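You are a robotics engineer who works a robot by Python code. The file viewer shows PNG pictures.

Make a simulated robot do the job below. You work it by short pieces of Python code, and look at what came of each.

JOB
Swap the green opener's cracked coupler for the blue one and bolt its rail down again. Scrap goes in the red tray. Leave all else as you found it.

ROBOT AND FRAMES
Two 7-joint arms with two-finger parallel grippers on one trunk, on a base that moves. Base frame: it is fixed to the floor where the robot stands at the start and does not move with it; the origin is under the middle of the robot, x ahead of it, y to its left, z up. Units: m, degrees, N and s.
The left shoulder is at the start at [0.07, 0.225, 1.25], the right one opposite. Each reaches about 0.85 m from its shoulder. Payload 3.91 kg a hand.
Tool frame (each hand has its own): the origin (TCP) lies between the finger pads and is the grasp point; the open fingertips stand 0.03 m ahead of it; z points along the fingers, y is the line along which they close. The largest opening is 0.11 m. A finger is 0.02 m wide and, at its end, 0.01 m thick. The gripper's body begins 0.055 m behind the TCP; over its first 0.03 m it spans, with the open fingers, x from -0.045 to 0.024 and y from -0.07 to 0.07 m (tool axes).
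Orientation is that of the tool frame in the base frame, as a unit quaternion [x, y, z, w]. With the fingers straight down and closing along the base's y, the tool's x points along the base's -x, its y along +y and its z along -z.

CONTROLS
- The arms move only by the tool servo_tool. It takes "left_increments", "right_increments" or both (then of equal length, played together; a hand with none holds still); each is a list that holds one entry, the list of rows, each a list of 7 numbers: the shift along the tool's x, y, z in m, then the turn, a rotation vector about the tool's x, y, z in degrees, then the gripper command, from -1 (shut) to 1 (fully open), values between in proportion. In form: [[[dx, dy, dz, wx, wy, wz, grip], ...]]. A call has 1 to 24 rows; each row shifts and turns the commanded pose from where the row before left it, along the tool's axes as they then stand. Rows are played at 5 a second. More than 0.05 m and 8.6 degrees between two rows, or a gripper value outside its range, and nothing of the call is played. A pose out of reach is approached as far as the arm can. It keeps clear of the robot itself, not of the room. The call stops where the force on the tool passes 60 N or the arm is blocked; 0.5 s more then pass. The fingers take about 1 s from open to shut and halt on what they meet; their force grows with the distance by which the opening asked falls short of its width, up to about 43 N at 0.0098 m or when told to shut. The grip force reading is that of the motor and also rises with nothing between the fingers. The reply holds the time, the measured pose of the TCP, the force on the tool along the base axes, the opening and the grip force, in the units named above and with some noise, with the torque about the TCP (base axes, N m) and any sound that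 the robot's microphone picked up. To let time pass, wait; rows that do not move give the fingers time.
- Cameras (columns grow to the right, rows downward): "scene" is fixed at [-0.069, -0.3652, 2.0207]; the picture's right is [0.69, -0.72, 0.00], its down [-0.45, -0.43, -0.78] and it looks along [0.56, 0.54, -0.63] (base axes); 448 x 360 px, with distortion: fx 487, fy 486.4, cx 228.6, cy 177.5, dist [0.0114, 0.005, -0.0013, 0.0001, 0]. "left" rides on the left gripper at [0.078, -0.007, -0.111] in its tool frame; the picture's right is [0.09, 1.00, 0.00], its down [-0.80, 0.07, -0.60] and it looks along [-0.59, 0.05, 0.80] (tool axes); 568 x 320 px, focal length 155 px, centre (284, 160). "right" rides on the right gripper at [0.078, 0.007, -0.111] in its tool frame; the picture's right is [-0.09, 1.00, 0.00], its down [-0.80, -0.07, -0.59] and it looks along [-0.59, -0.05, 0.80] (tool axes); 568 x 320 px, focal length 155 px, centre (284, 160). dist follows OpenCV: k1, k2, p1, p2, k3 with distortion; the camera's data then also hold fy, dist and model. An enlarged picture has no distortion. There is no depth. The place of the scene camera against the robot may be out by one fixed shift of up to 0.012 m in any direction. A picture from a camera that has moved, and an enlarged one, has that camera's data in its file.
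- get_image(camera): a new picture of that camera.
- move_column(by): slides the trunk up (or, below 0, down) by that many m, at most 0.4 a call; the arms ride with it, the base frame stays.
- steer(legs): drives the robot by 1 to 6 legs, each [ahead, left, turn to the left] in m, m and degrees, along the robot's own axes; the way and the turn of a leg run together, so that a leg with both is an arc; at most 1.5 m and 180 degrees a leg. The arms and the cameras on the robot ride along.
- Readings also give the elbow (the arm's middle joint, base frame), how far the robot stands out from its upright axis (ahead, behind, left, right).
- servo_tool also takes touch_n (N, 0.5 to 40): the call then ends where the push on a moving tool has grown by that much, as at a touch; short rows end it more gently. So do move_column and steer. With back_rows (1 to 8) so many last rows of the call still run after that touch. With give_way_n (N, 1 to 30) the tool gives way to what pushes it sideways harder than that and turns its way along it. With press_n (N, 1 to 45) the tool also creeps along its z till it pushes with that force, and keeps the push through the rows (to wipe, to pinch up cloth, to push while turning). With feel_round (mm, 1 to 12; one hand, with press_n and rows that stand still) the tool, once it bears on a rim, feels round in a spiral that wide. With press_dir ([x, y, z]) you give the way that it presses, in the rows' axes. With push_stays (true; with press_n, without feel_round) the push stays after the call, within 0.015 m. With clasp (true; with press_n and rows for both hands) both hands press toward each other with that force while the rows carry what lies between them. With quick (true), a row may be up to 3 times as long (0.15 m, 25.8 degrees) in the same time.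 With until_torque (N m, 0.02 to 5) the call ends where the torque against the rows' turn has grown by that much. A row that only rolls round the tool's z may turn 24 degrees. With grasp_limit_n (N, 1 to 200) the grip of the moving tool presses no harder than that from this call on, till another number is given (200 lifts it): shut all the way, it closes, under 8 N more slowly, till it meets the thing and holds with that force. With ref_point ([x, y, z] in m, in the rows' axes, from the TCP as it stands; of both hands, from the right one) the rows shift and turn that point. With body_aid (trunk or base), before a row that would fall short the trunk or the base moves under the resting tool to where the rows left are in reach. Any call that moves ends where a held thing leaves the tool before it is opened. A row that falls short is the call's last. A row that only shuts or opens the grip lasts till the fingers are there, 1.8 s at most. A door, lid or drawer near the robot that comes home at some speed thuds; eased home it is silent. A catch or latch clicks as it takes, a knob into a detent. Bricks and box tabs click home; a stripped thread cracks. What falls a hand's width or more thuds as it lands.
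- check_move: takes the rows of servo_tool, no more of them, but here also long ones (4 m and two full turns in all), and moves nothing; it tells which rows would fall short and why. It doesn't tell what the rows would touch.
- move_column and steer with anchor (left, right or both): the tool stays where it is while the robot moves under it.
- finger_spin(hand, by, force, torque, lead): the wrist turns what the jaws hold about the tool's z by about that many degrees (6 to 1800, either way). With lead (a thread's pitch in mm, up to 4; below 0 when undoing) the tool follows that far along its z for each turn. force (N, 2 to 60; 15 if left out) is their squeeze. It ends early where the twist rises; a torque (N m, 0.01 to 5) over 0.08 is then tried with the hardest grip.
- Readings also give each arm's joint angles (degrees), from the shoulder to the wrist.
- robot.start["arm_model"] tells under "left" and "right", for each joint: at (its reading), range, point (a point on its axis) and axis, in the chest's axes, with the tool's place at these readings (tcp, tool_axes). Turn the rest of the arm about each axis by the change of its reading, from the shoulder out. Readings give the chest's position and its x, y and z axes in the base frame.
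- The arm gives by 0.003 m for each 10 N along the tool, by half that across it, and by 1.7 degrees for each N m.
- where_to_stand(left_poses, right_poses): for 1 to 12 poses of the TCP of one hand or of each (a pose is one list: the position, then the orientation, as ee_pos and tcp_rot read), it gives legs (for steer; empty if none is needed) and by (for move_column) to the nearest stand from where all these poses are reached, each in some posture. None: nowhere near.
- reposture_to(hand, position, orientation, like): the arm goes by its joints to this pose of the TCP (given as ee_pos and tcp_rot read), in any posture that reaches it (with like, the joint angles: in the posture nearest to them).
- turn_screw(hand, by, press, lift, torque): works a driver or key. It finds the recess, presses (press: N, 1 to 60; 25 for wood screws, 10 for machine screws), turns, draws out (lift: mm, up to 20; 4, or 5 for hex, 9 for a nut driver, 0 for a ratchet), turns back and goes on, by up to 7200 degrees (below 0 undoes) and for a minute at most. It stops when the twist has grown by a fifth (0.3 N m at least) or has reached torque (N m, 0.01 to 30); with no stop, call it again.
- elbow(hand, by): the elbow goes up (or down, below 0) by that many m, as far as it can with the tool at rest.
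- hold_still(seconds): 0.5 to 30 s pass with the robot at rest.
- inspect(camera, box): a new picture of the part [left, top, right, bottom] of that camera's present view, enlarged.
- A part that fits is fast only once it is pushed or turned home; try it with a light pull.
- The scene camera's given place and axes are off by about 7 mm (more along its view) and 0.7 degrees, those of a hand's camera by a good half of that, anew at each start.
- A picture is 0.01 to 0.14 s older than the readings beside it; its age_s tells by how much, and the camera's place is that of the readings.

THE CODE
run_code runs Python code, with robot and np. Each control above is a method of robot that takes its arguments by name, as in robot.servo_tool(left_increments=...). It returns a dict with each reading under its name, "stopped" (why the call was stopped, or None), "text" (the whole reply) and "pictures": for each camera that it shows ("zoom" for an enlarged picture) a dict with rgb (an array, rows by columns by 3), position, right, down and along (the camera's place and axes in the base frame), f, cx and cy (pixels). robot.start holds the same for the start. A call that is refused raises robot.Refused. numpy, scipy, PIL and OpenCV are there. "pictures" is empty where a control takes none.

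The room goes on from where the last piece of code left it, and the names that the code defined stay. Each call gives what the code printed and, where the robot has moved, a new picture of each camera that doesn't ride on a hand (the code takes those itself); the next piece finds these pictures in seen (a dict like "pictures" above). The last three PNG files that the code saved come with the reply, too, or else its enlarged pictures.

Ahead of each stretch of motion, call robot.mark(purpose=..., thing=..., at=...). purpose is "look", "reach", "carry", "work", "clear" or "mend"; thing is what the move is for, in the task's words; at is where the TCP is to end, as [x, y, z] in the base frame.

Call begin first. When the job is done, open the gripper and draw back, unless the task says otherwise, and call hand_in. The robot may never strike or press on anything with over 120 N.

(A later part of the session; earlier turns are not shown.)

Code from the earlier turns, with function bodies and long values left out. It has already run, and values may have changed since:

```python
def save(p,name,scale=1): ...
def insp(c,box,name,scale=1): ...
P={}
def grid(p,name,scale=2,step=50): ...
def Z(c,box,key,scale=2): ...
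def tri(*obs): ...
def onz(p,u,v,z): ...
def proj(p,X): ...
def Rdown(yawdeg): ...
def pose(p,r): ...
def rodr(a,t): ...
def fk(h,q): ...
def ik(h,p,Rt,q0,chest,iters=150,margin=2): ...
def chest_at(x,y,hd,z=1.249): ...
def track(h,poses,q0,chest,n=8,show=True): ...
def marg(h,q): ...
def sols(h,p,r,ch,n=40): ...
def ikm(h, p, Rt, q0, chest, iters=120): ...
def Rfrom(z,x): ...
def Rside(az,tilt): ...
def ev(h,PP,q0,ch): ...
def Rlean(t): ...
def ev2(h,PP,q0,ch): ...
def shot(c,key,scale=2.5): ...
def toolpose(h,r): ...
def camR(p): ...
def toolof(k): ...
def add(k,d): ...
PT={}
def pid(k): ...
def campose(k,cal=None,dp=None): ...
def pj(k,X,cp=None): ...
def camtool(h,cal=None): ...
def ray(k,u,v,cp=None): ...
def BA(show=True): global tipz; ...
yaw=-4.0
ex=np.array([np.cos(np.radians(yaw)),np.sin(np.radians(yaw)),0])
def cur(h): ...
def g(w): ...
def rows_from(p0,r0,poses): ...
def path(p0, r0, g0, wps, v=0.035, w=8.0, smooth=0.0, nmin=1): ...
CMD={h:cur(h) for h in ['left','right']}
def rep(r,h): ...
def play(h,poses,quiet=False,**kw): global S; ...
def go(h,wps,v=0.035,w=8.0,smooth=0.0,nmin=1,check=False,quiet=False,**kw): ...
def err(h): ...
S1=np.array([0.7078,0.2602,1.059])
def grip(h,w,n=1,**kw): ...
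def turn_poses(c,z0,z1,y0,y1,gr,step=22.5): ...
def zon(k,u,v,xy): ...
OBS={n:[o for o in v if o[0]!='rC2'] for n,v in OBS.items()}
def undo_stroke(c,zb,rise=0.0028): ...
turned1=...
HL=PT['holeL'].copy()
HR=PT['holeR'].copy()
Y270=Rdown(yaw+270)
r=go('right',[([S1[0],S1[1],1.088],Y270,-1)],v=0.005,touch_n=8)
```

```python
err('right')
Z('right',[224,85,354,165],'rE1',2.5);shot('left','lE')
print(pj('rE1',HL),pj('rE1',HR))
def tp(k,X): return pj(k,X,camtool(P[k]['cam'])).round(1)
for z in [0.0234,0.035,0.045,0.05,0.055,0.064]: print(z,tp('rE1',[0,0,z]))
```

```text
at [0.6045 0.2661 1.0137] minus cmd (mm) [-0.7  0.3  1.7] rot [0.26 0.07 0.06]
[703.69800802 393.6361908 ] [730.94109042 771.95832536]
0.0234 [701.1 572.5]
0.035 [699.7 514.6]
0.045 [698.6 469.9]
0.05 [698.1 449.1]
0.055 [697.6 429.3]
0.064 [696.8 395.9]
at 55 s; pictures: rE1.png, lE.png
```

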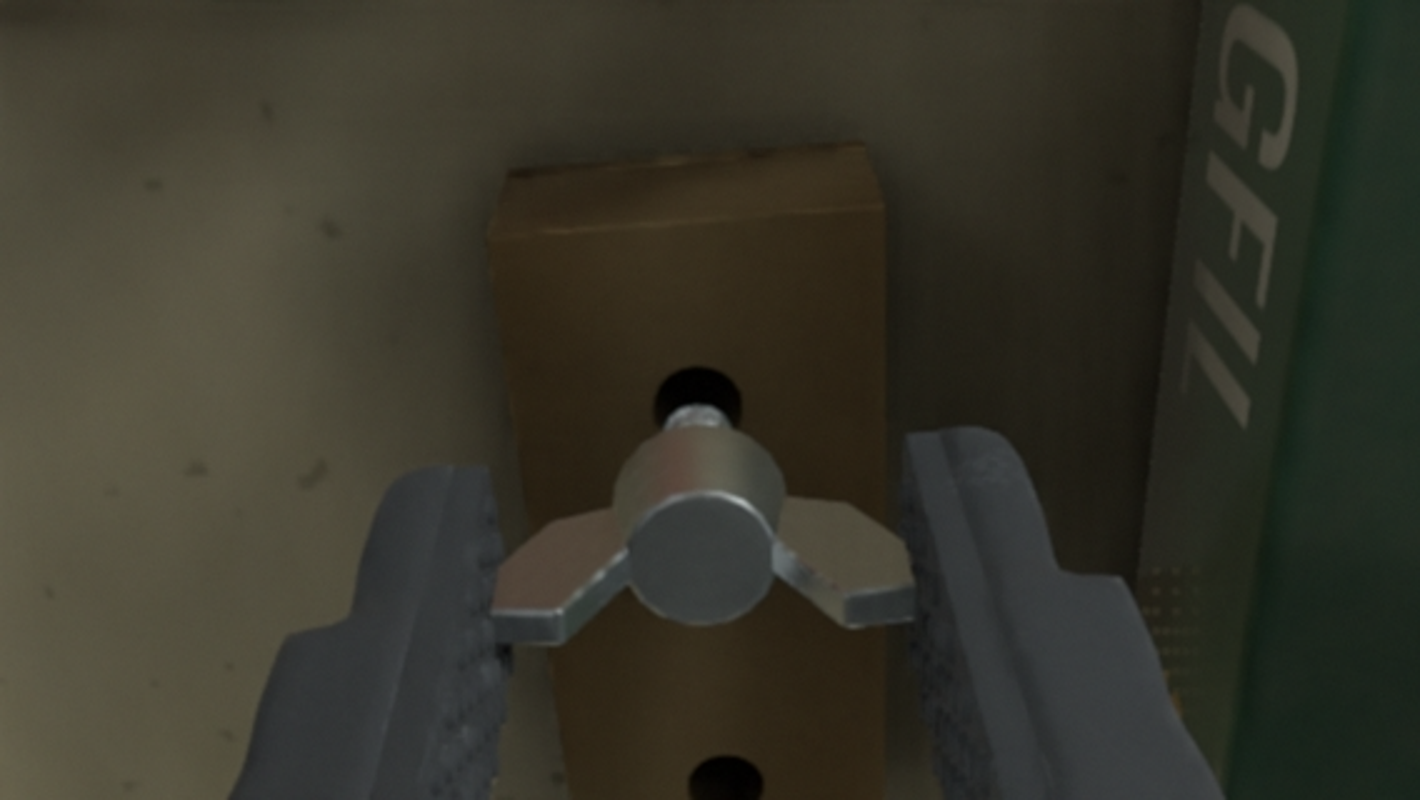

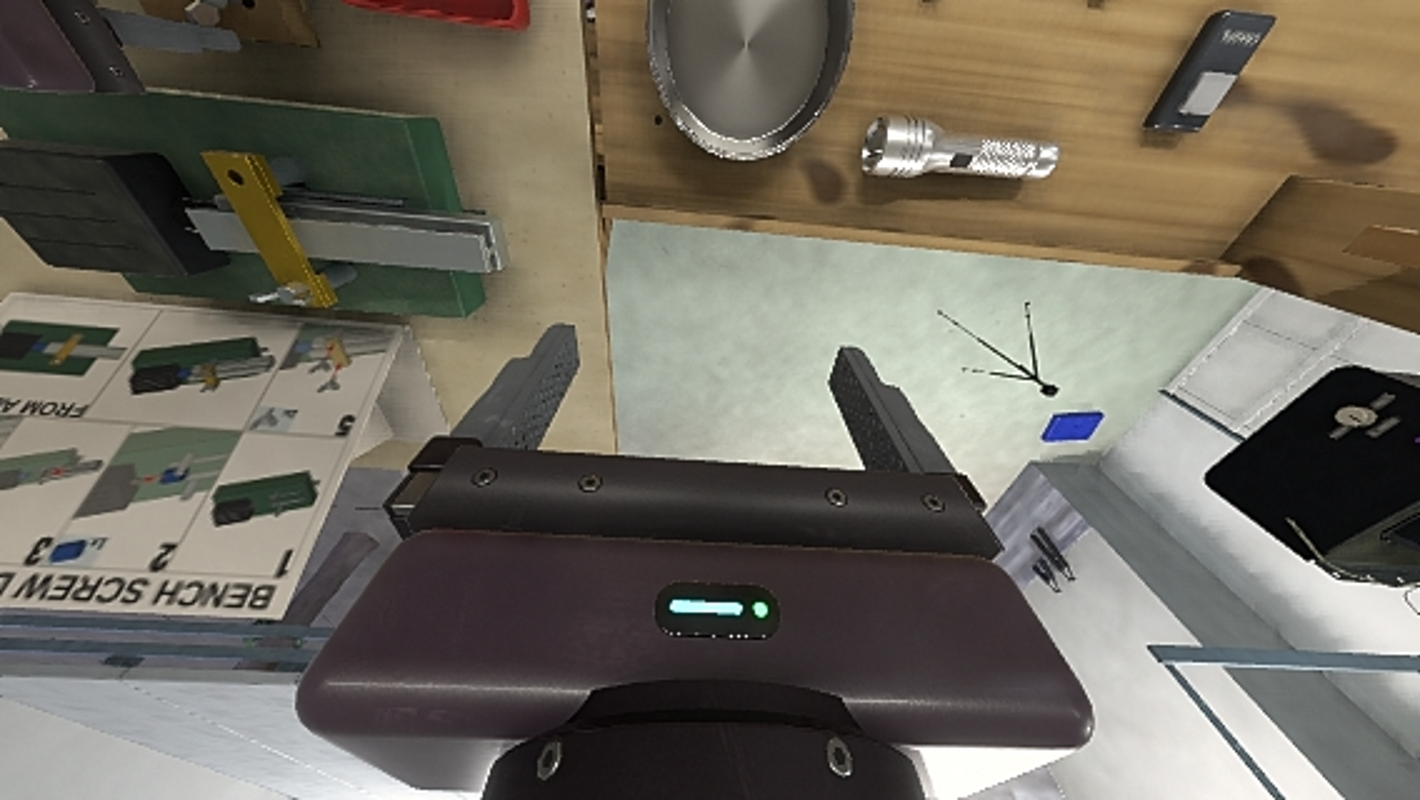

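```python
H1=np.array([HL[0]+0.0001,HL[1]-0.0009])
r=go('right',[([H1[0],H1[1],1.005],Y270,-1),([H1[0],H1[1],0.9865],Y270,-1)],v=0.004,touch_n=4)
```

```text
t 57.3 right pos [0.6055, 0.2652, 0.9882] F [0.4, 0.8, -0.3] M [0.01, 0.01, 0.02] open 0.0386 gf 43.2 q [131.1, 3.0, -128.3, 117.2, -41.2, 22.3, -70.1] stopped None
    right joints allow a turn about the tool's z of : [250.0, -110.0]
at 57 s; pictures: scene
```

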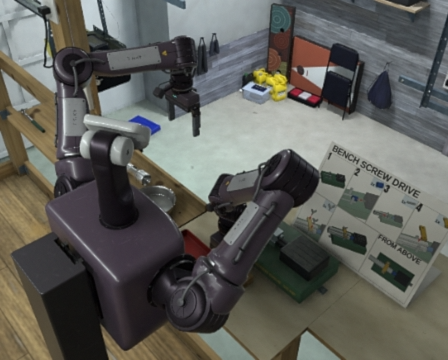

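```python
err('right')
Z('right',[224,85,354,165],'rE2',2.5);Z('left',[60,0,130,40],'lE2',2.5)
```

```text
at [0.605  0.2647 0.9881] minus cmd (mm) [-0.2 -0.1  1.6] rot [ 0.32  0.07 -0.01]
at 57 s; pictures: rE2.png, lE2.png
```

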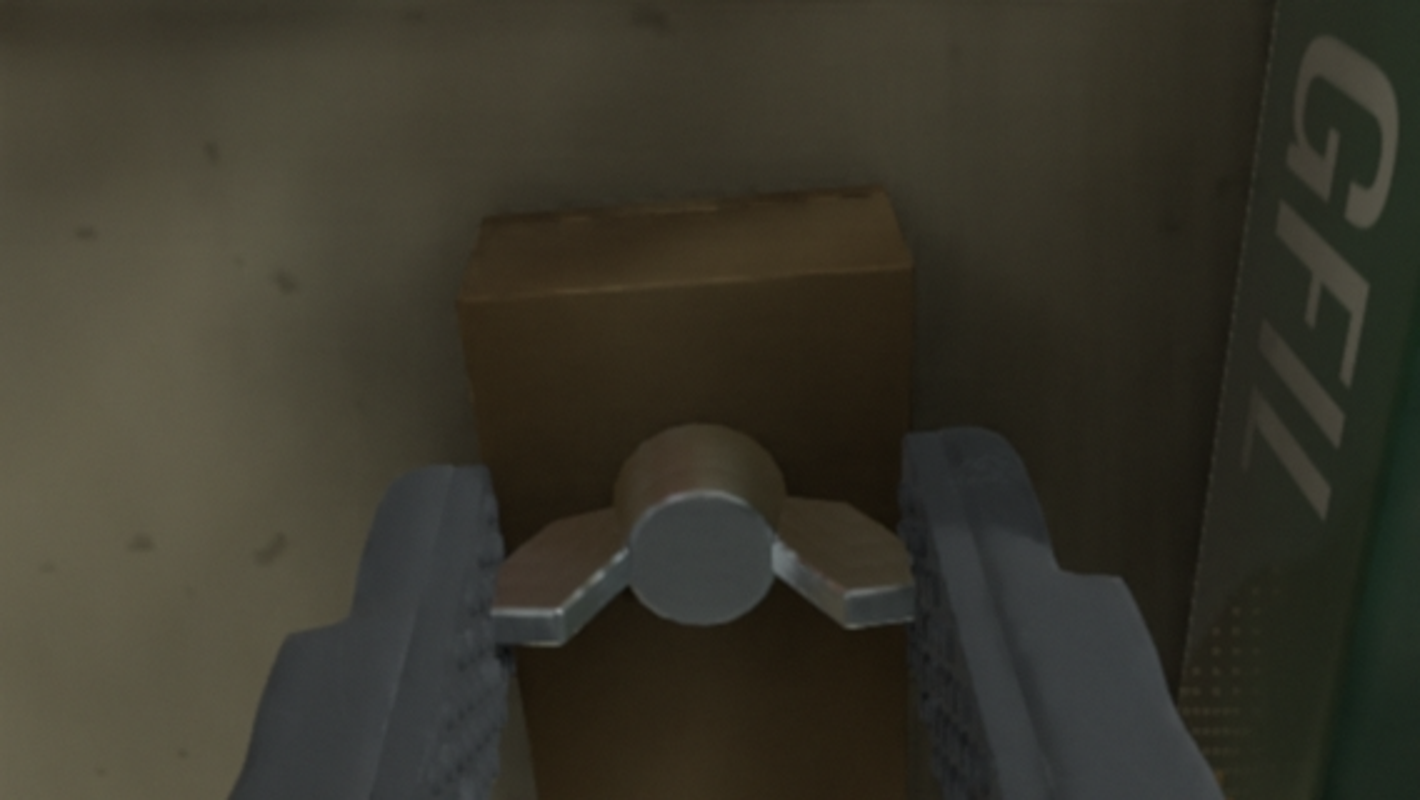

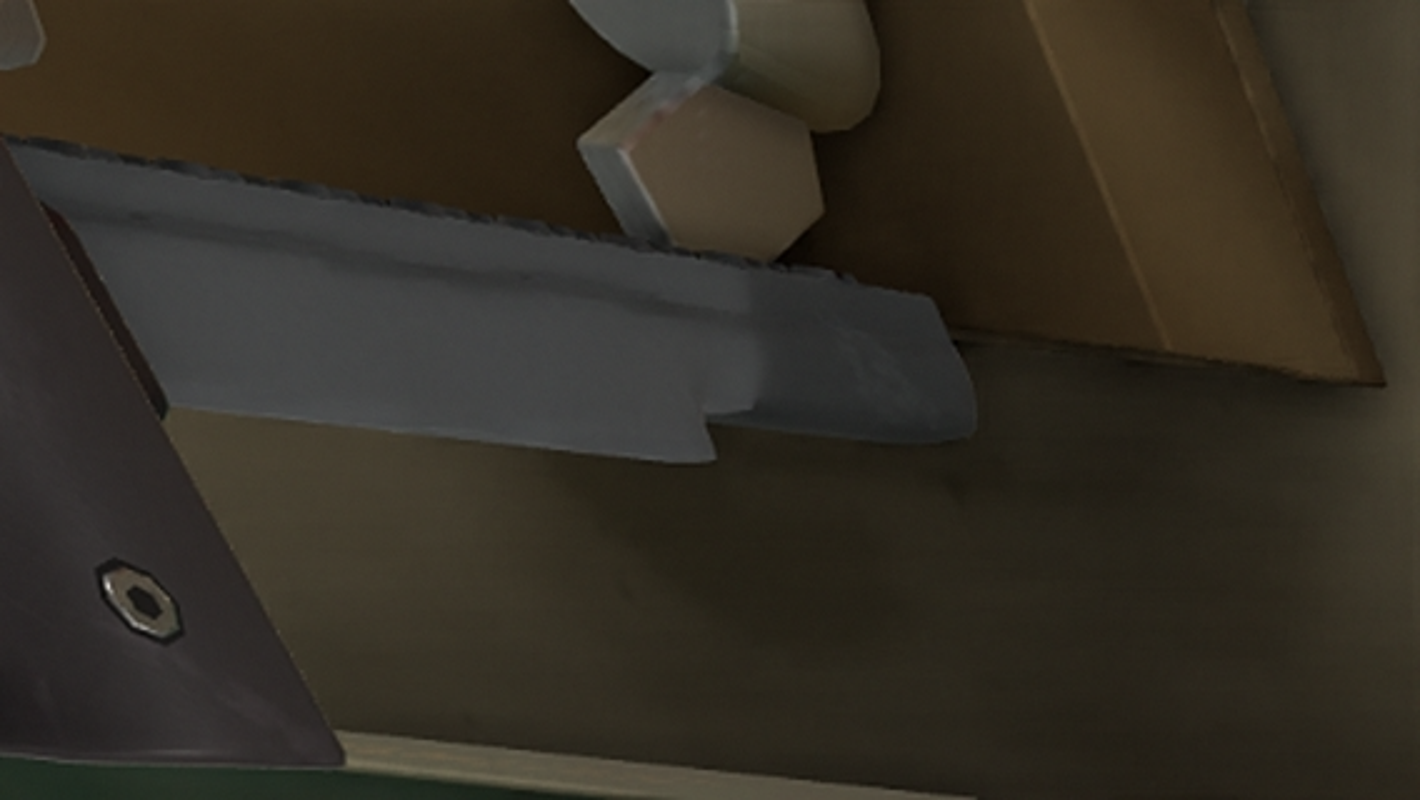

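```python
robot.mark(purpose='clear',thing='near wing screw',at=[float(H1[0]),float(H1[1]),1.03])
play('right',[(np.array([H1[0],H1[1],0.9855]),Y270,-1),(np.array([H1[0],H1[1],0.9855]),Y270,g(0.053))])
S2=PT['screw2'].copy()+[0,0.0004,0]
robot.mark(purpose='reach',thing='far wing screw',at=[float(S2[0]),float(S2[1]),1.059])
Y180=Rdown(yaw+180)
go('right',[([H1[0],H1[1],1.02],Y270,g(0.053),2),([0.64,0.263,1.095],Rdown(yaw+245),g(0.053)),([S2[0],S2[1],1.105],Rdown(yaw+185),g(0.053)),([S2[0],S2[1],1.084],Y180,g(0.053),1.5)],smooth=0.8)
```

```text
t 58.1 right pos [0.6051, 0.263, 0.987] F [0.4, -0.2, 0.1] M [-0.02, 0.0, 0.06] open 0.0527 gf 0.1 q [131.0, 3.0, -128.4, 117.2, -41.3, 22.3, -70.1] stopped None
    right joints allow a turn about the tool's z of : [250.0, -110.0]
t 61.8 right pos [0.7913, 0.2544, 1.0851] F [0.7, 0.0, -0.6] M [0.01, 0.03, -0.05] open 0.0527 gf 0.1 q [123.7, -1.9, -126.8, 71.1, -64.7, 43.9, -17.9] stopped None
    right joints allow a turn about the tool's z of : [200.0, -170.0]
at 62 s; pictures: scene
```

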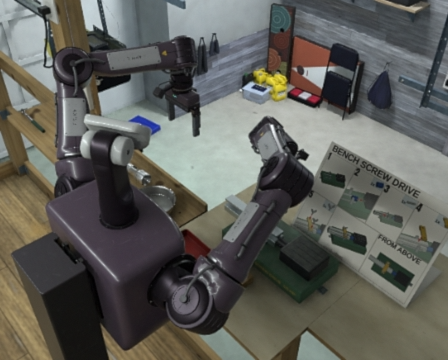

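```python
err('right')
Z('right',[214,95,354,190],'rF1',2.5)
for n in ['screw2','w2L','w2R','clamp_top_farL']: print(n,pj('rF1',PT[n]).round())
```

```text
at [0.7924 0.2545 1.0857] minus cmd (mm) [ 0.9 -1.   1.7] rot [ 0.22  0.29 -0.19]
screw2 [740. 298.]
w2L [608. 348.]
w2R [872. 325.]
clamp_top_farL [619. 173.]
at 62 s; pictures: rF1.png
```

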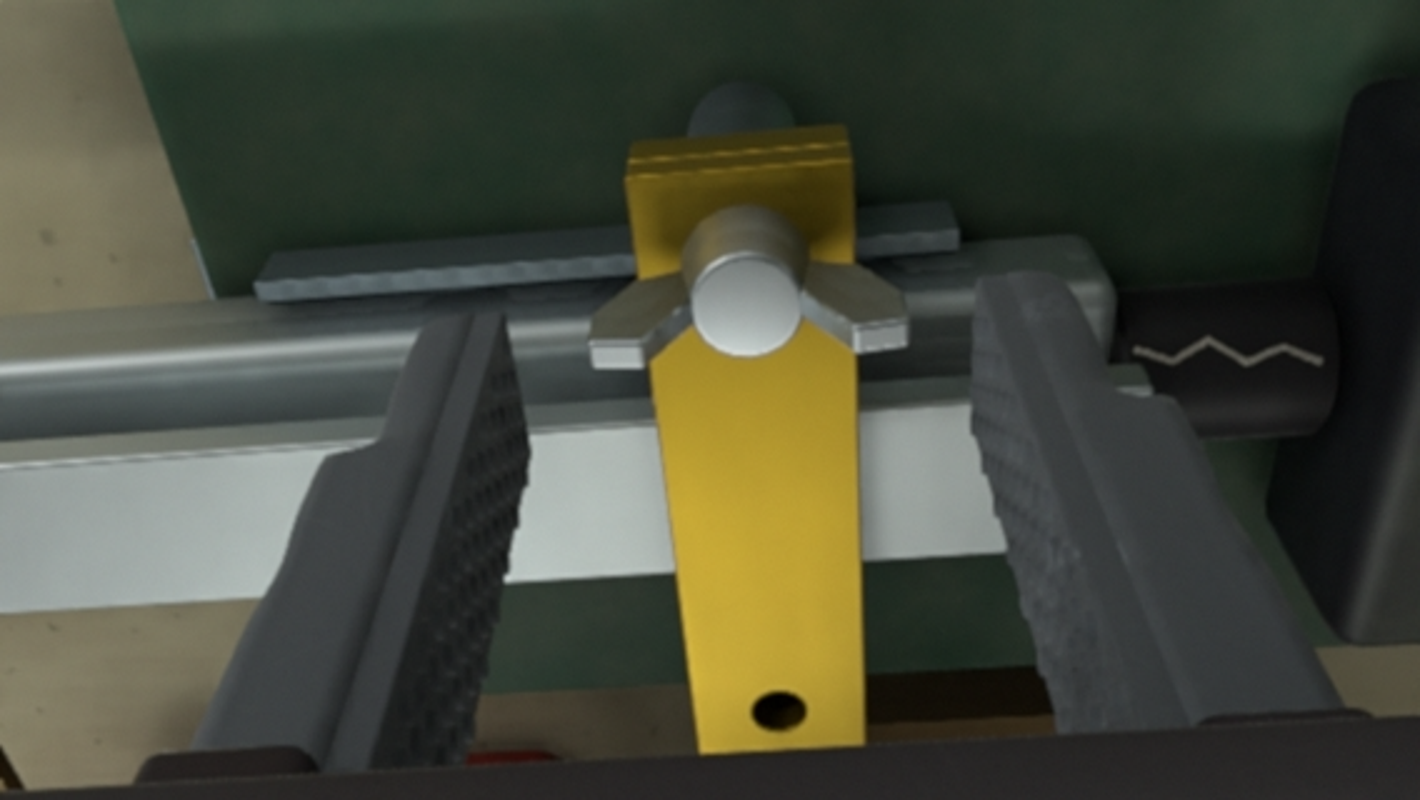

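```python
def intool(k,u,v,z):
    o,d=ray(k,u,v,camtool(P[k]['cam']));return o+d*(z-o[2])/d[2]
off=Y180.apply(intool('rF1',746,306,1.0853-1.0356));print(off)
S2=np.array([CMD['right'][0][0]+off[0]*0.6,CMD['right'][0][1]+off[1]*0.6,1.058]);print(S2)
go('right',[(S2,Y180,g(0.049))],v=0.012)
grip('right',0,1)
robot.mark(purpose='work',thing='far wing screw (undo)',at=[float(x) for x in S2])
play('right',turn_poses(S2,1.058,1.0585,yaw+180,yaw+270,-1,18));turned2=90
```

```text
[-0.0016409  -0.00027772 -0.0497    ]
[0.79055319 0.25530015 1.058     ]
t 62.8 right pos [0.7913, 0.2556, 1.06] F [-1.1, -0.3, -0.3] M [0.0, -0.02, 0.03] open 0.0493 gf 0.1 q [120.9, -0.8, -126.4, 72.9, -62.8, 39.9, -16.4] stopped None
    right joints allow a turn about the tool's z of : [200.0, -170.0]
t 64.0 right pos [0.7909, 0.2558, 1.0596] F [-2.4, -2.0, 0.1] M [0.03, -0.03, -0.01] open 0.0387 gf 43.2 q [120.8, -1.1, -126.5, 72.5, -62.9, 40.2, -16.5] stopped None
    left_mean force : [0.1, -0.07, -0.06]
    right_mean force : [-0.81, -0.45, -0.24]
    right joints allow a turn about the tool's z of : [200.0, -170.0]
t 65.4 right pos [0.7915, 0.2542, 1.0587] F [0.3, -3.3, -0.7] M [-0.08, 0.19, -0.05] open 0.0387 gf 43.4 q [124.6, -3.2, -132.8, 74.7, -54.4, 44.5, -101.1] stopped None
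    right joints allow a turn about the tool's z of : [290.0, -80.0]
at 65 s; pictures: scene
```

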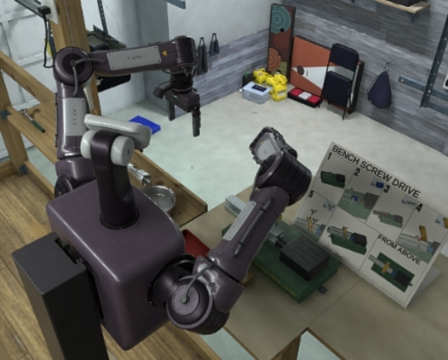

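```python
S2[:2]+=[0.0002,-0.0004]
for i in range(8):
    r=undo_stroke(S2,1.058+0.00125*turned2/360,0.0012 if turned2<1000 else 0.0033);turned2+=180
    if r['stopped'] or (turned2>1200 and r['right_ft_force'][2]>-2) or abs(r['right_opening']-0.0386)>0.002: break
print(turned2)
Z('right',[224,85,354,165],'rG1',2.5);Z('left',[80,92,150,132],'lG1',2.5)
```

```text
t 70.7 cmdz 1.0595 [0.7909, 0.2552, 1.0599] [0.1, 0.1, -3.2] [0.01, -0.05, 0.0] 0.0387 None []
t 76.0 cmdz 1.0601 [0.791, 0.2562, 1.061] [-0.1, 1.2, -1.1] [0.09, 0.01, 0.01] 0.0387 None []
t 81.3 cmdz 1.0608 [0.7911, 0.2566, 1.0612] [2.7, 1.3, -1.8] [0.06, 0.05, -0.02] 0.0387 None []
t 86.7 cmdz 1.0614 [0.7911, 0.2562, 1.0613] [0.8, -1.2, -1.0] [0.0, -0.01, -0.02] 0.0387 None []
t 91.9 cmdz 1.0620 [0.7906, 0.2561, 1.0625] [0.8, -0.8, -0.4] [-0.03, -0.04, -0.05] 0.0387 None []
t 97.2 cmdz 1.0626 [0.7907, 0.2544, 1.0633] [2.6, -0.5, -1.5] [-0.01, 0.03, -0.05] 0.0387 None []
t 102.7 cmdz 1.0654 [0.7907, 0.2549, 1.0635] [0.7, -0.5, -4.5] [0.04, -0.02, -0.02] 0.0387 None []
t 108.8 cmdz 1.0660 [0.7912, 0.2548, 1.0671] [0.0, -0.5, -1.2] [-0.03, -0.04, -0.01] 0.0387 None []
1530
at 109 s; pictures: scene, rG1.png, lG1.png
```

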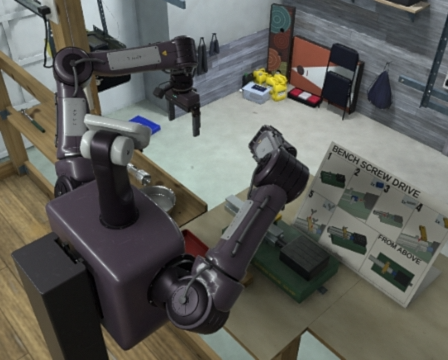

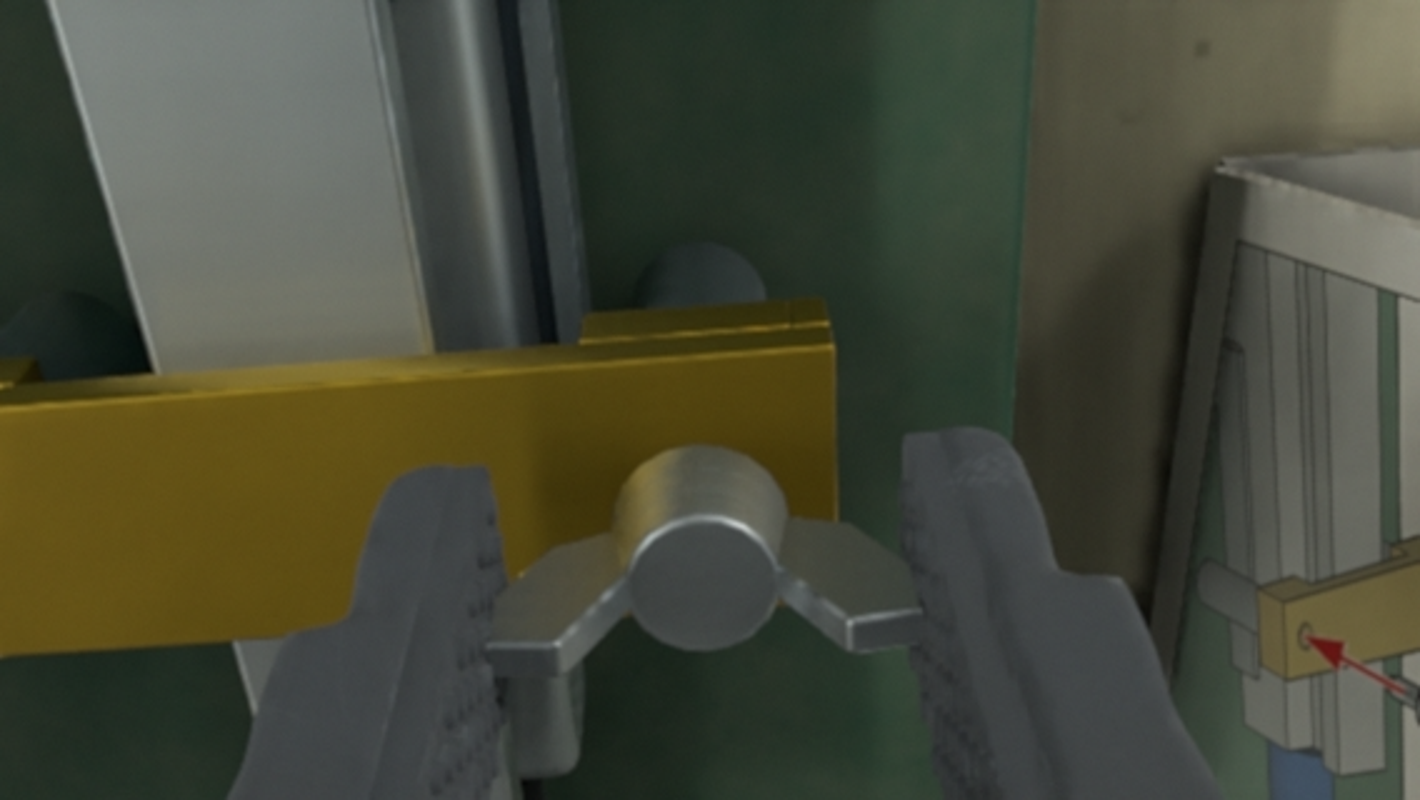

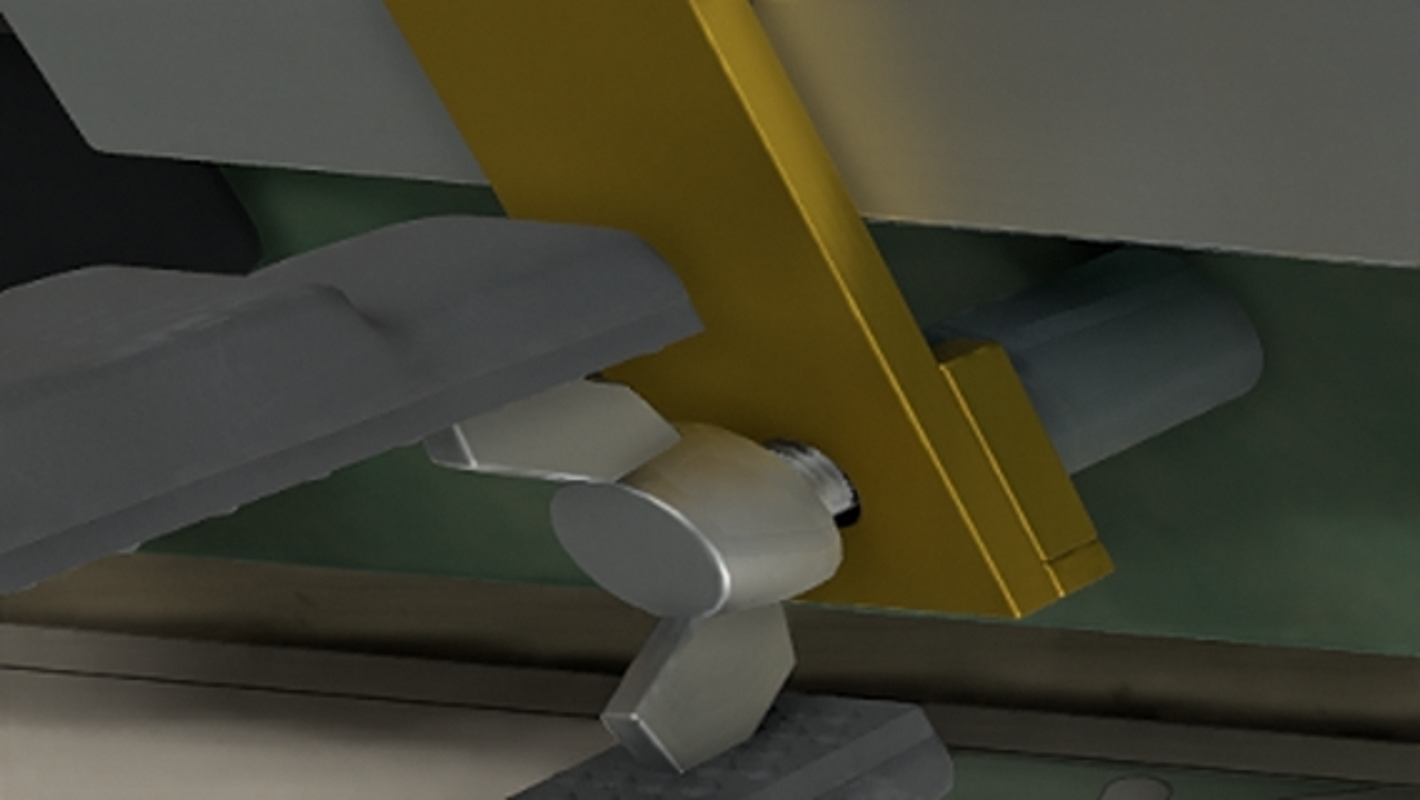

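```python
robot.mark(purpose='carry',thing='far wing screw to the wooden block',at=[float(HR[0]),float(HR[1]),0.985])
r=go('right',[([S2[0],S2[1],1.088],Y270,-1)],v=0.004,touch_n=6)
print(r['text'])
Z('right',[224,85,354,165],'rG2',2.5);Z('left',[70,72,170,132],'lG2',2.5)
```

```text
t 110.5 right pos [0.7896, 0.2547, 1.0878] F [0.1, 0.0, -1.0] M [0.0, -0.02, 0.0] open 0.0387 gf 43.2 q [128.5, -3.9, -133.6, 74.6, -54.3, 48.6, -101.0] stopped None
    right joints allow a turn about the tool's z of : [290.0, -80.0]
time: 110.5
left_ee_pos: [0.7492, 0.6006, 1.2278]
left_tcp_rot: [0.034, 0.999, -0.001, -0.001]
left_ft_force: [0.3, 0.1, -1.0]
left_moment: [-0.03, -0.02, 0.01]
left_opening: 0.1101
left_grip_force: 0.1
left_joint angles: [-23.0, 145.6, 28.2, 88.4, -83.0, 49.6, 117.3]
left_elbow: [0.4515, 0.6669, 1.4796]
right_ee_pos: [0.7896, 0.2547, 1.0878]
right_tcp_rot: [0.73, 0.683, -0.001, -0.001]
right_ft_force: [0.1, 0.0, -1.0]
right_moment: [0.0, -0.02, 0.0]
right_opening: 0.0387
right_grip_force: 43.2
right_joint angles: [128.5, -3.9, -133.6, 74.6, -54.3, 48.6, -101.0]
right_elbow: [0.5369, 0.0784, 1.4229]
right joints allow a turn about the tool's z of: [290.0, -80.0]
trunk travel left (down, up): [-0.745, 0.195]
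robot x, y, heading: [0.2417, 0.2912, -3.5]
stands out: [0.608, 0.265, 0.467, 0.286]
chest position: [0.2463, 0.2916, 1.2499]
chest axes: [[0.9977, -0.068, -0.0043], [0.068, 0.9977, -0.0015], [0.0044, 0.0012, 1.0]]
at 110 s; pictures: scene, rG2.png, lG2.png
```

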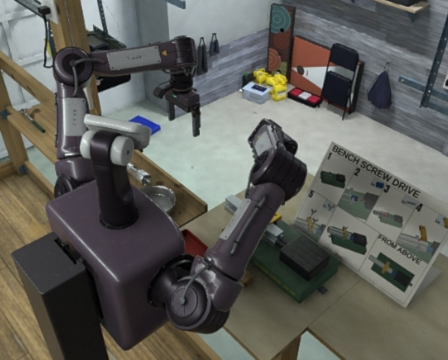

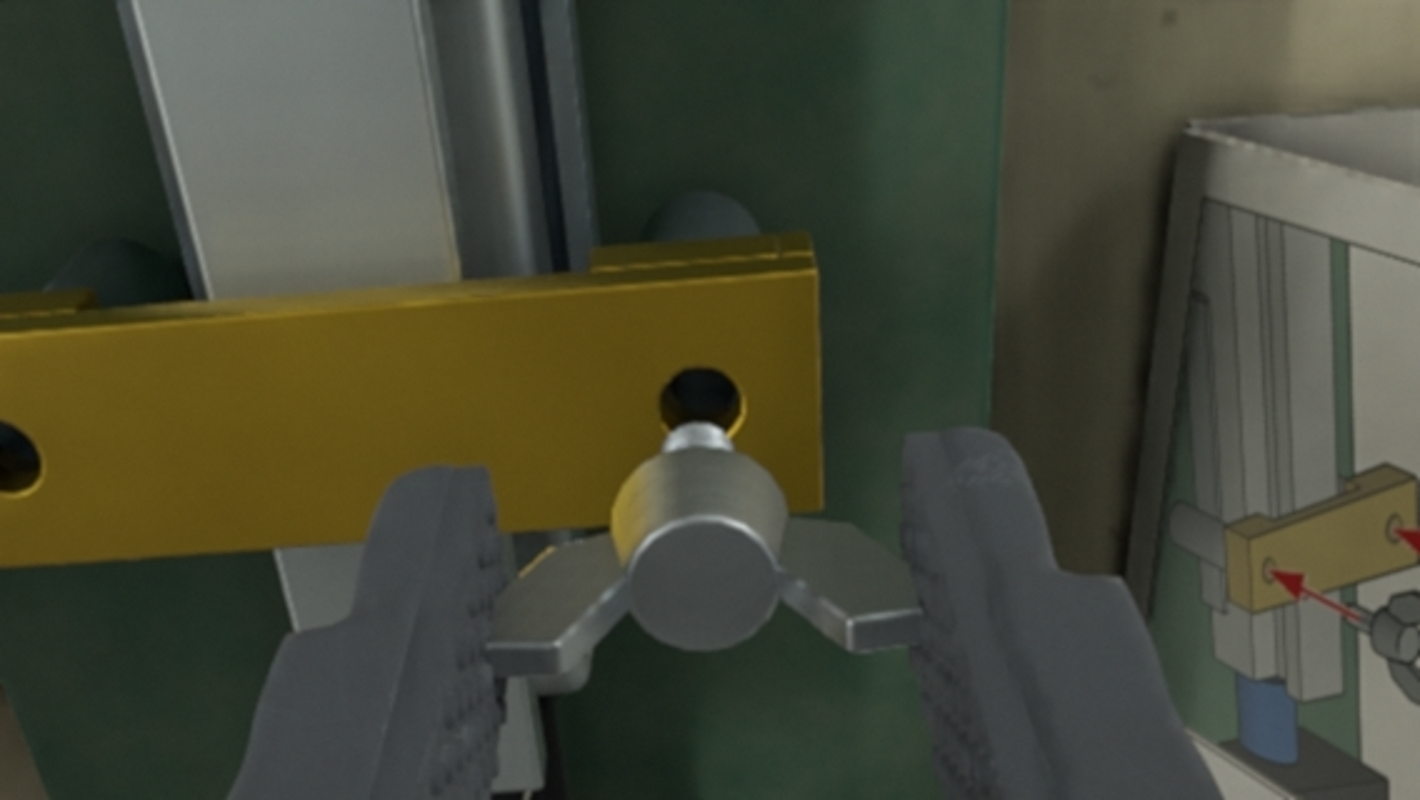

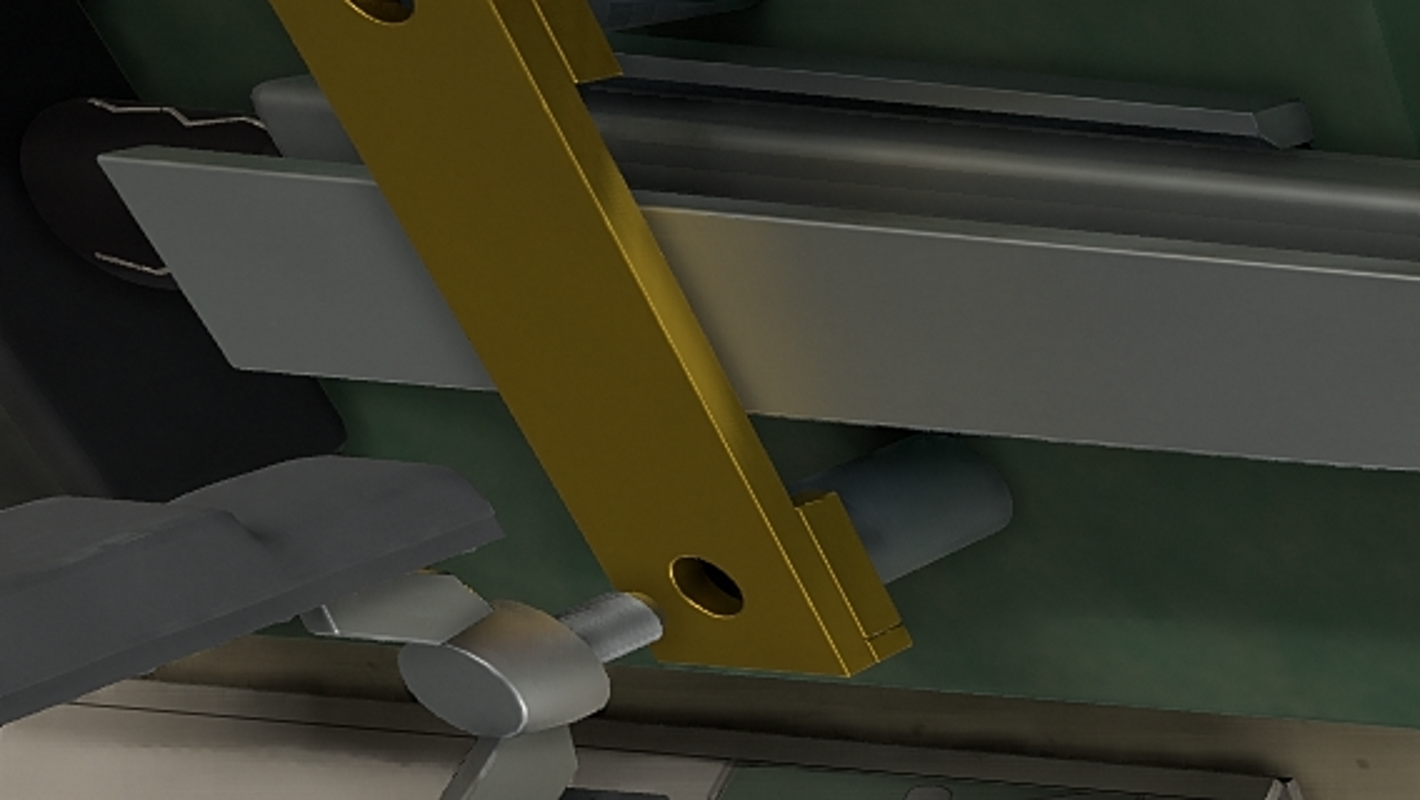

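```python
H2=np.array([HR[0]+0.0001,HR[1]-0.0007])
go('right',[([0.68,0.228,1.092],Y270,-1),([H2[0],H2[1],1.055],Y270,-1),([H2[0],H2[1],1.006],Y270,-1,2.2)],v=0.03,smooth=0.8)
```

```text
t 113.4 right pos [0.6004, 0.2085, 1.007] F [0.2, -0.4, 0.0] M [0.01, 0.02, -0.01] open 0.0387 gf 42.6 q [128.8, 17.8, -124.6, 123.4, -52.9, 19.8, -79.2] stopped None
    right joints allow a turn about the tool's z of : [260.0, -100.0]
at 113 s; pictures: scene
```

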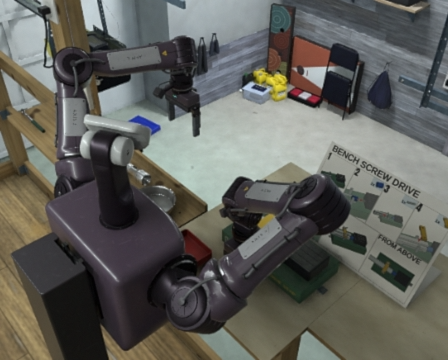

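```python
p,_=err('right')
Z('right',[224,85,354,165],'rH1',2.5);Z('right',[164,40,404,180],'rH2',2.5)
print(tp('rH1',[0,0,p[2]-0.948]),pj('rH1',HR))
print(intool('rG2',703,406,1.0882-1.0237))
```

```text
at [0.6001 0.2094 1.0056] minus cmd (mm) [-1.1  0.2 -0.4] rot [0.05 0.23 0.16]
[697.4 419.4] [708.05364925 414.95452189]
[-0.00154658  0.0006191   0.0645    ]
at 113 s; pictures: rH1.png, rH2.png
```

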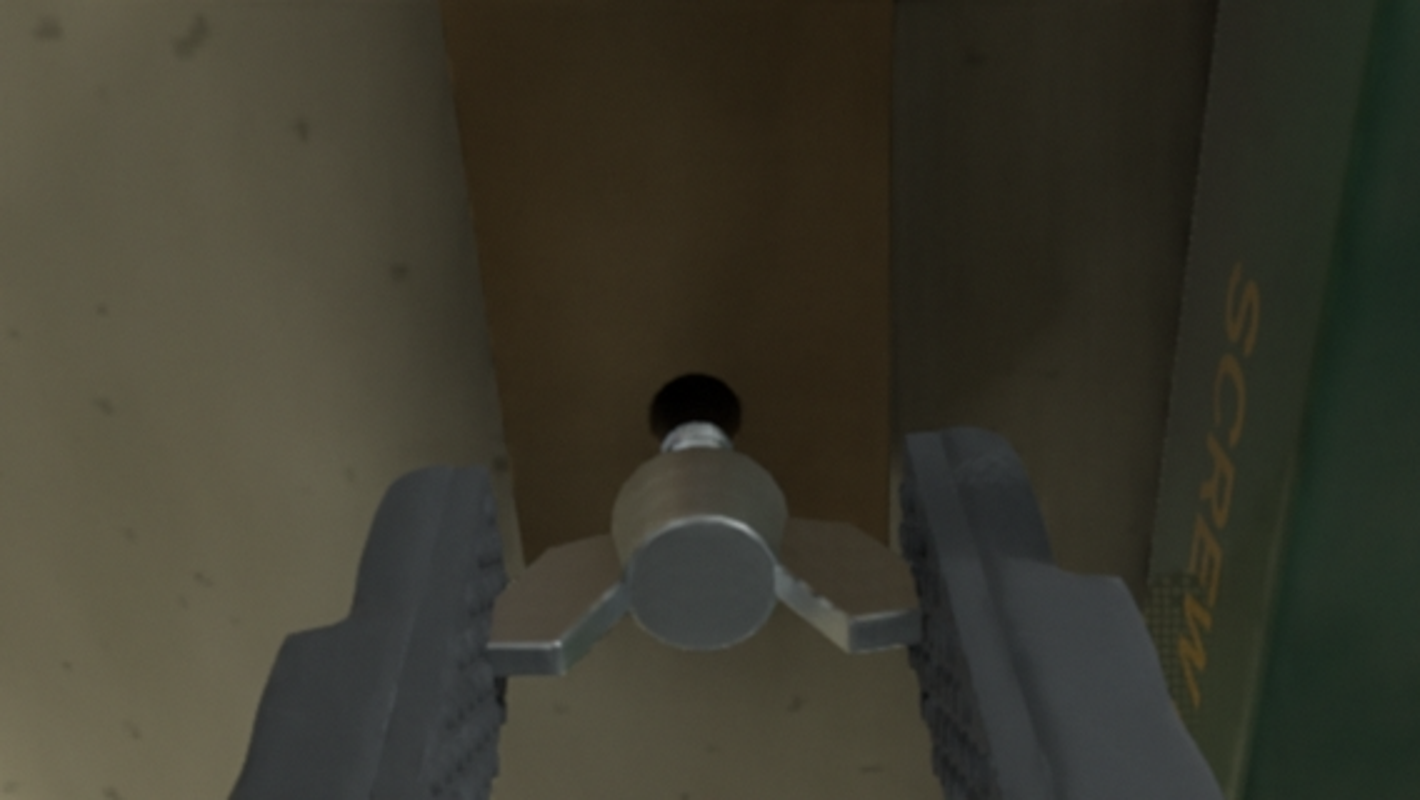

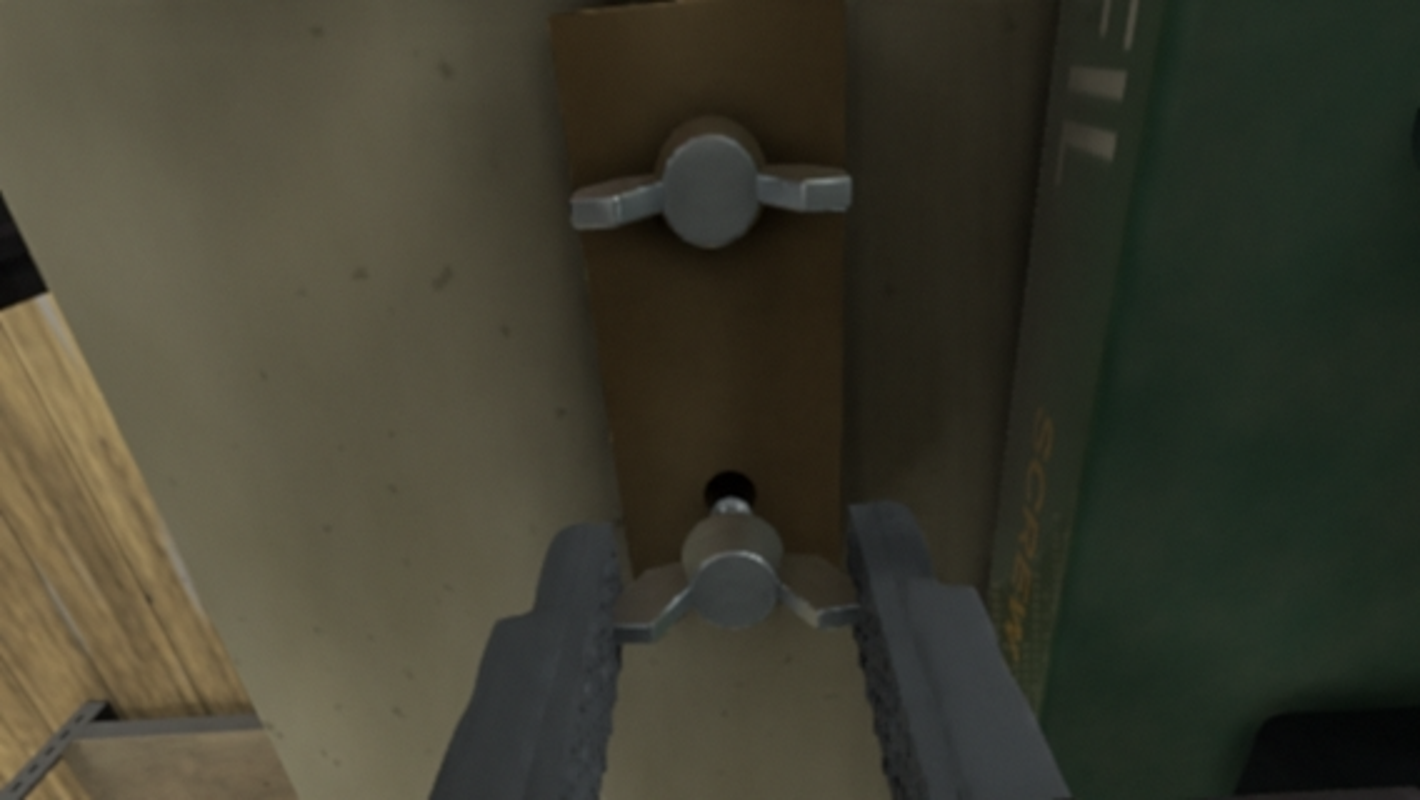

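```python
H2=H2+[0.0,0.0008]
r=go('right',[([H2[0],H2[1],1.002],Y270,-1),([H2[0],H2[1],0.9822],Y270,-1)],v=0.004,touch_n=4)
if r['right_ee_pos'][2]<0.987:
    robot.mark(purpose='clear',thing='far wing screw',at=[float(H2[0]),float(H2[1]),1.02])
    grip('right',0.053)
    CC=(PT['screw1']+PT['screw2'])/2;CG=CC-0.040*ex;CG[2]=1.0435
    robot.mark(purpose='reach',thing='yellow rail clamp',at=[float(x) for x in CG])
    go('right',[([H2[0],H2[1],1.02],Y270,g(0.053),2),([0.63,0.225,1.07],Rdown(yaw+240),g(0.05)),([CG[0],CG[1],1.08],Rdown(yaw+186),g(0.046)),([CG[0],CG[1],1.066],Y180,g(0.046),1.3)],smooth=0.8)
```

```text
t 115.6 right pos [0.6014, 0.2084, 0.9832] F [1.1, 0.1, 0.3] M [-0.01, -0.03, 0.01] open 0.0387 gf 43.1 q [125.5, 16.4, -126.2, 122.5, -51.7, 16.3, -79.4] stopped stopped in row 7 (right hand): the force on the tool changed by as much as was asked; the commanded pose now lies on the row's line, as far along as the tool got
    right joints allow a turn about the tool's z of : [260.0, -100.0]
    stopped in row 7 (right hand) : the force on the tool changed by as much as was asked; the commanded pose now lies on the row's line, as far along as the tool got
t 116.5 right pos [0.6015, 0.2105, 0.9839] F [0.1, 1.1, -0.5] M [0.0, -0.02, -0.03] open 0.0539 gf 0.1 q [125.5, 16.5, -126.1, 122.6, -51.7, 16.1, -79.3] stopped None
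    left_mean force : [-0.18, 0.04, 0.04]
    right_mean force : [0.09, 0.27, 0.15]
    right joints allow a turn about the tool's z of : [260.0, -100.0]
t 119.9 right pos [0.7108, 0.2619, 1.0663] F [0.5, 0.7, -0.5] M [0.01, -0.02, -0.03] open 0.0476 gf 0.1 q [120.8, 8.7, -113.4, 92.4, -70.3, 29.6, -7.1] stopped None
    right joints allow a turn about the tool's z of : [180.0, -190.0]
at 120 s; pictures: scene
```

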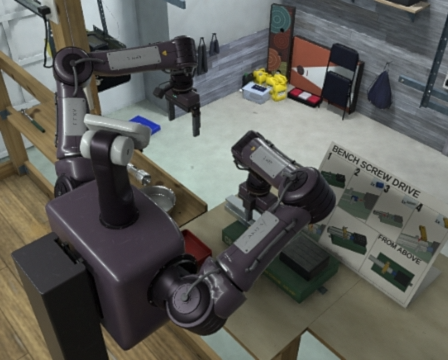

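```python
p,_=err('right')
Z('right',[164,10,404,190],'rI1',2.5);Z('left',[0,0,220,135],'lI1',2.5)
print(CG,pj('rI1',[[*PT['screw1'][:2],1.0237],[*PT['screw2'][:2],1.0237]]))
```

```text
at [0.7127 0.2611 1.065 ] minus cmd (mm) [ 3.   0.4 -1. ] rot [ 0.07  0.15 -0.08]
[0.70972122 0.26064671 1.0435    ] [[732.25881311 567.135369  ]
 [696.09041603 123.17035042]]
at 120 s; pictures: rI1.png, lI1.png
```

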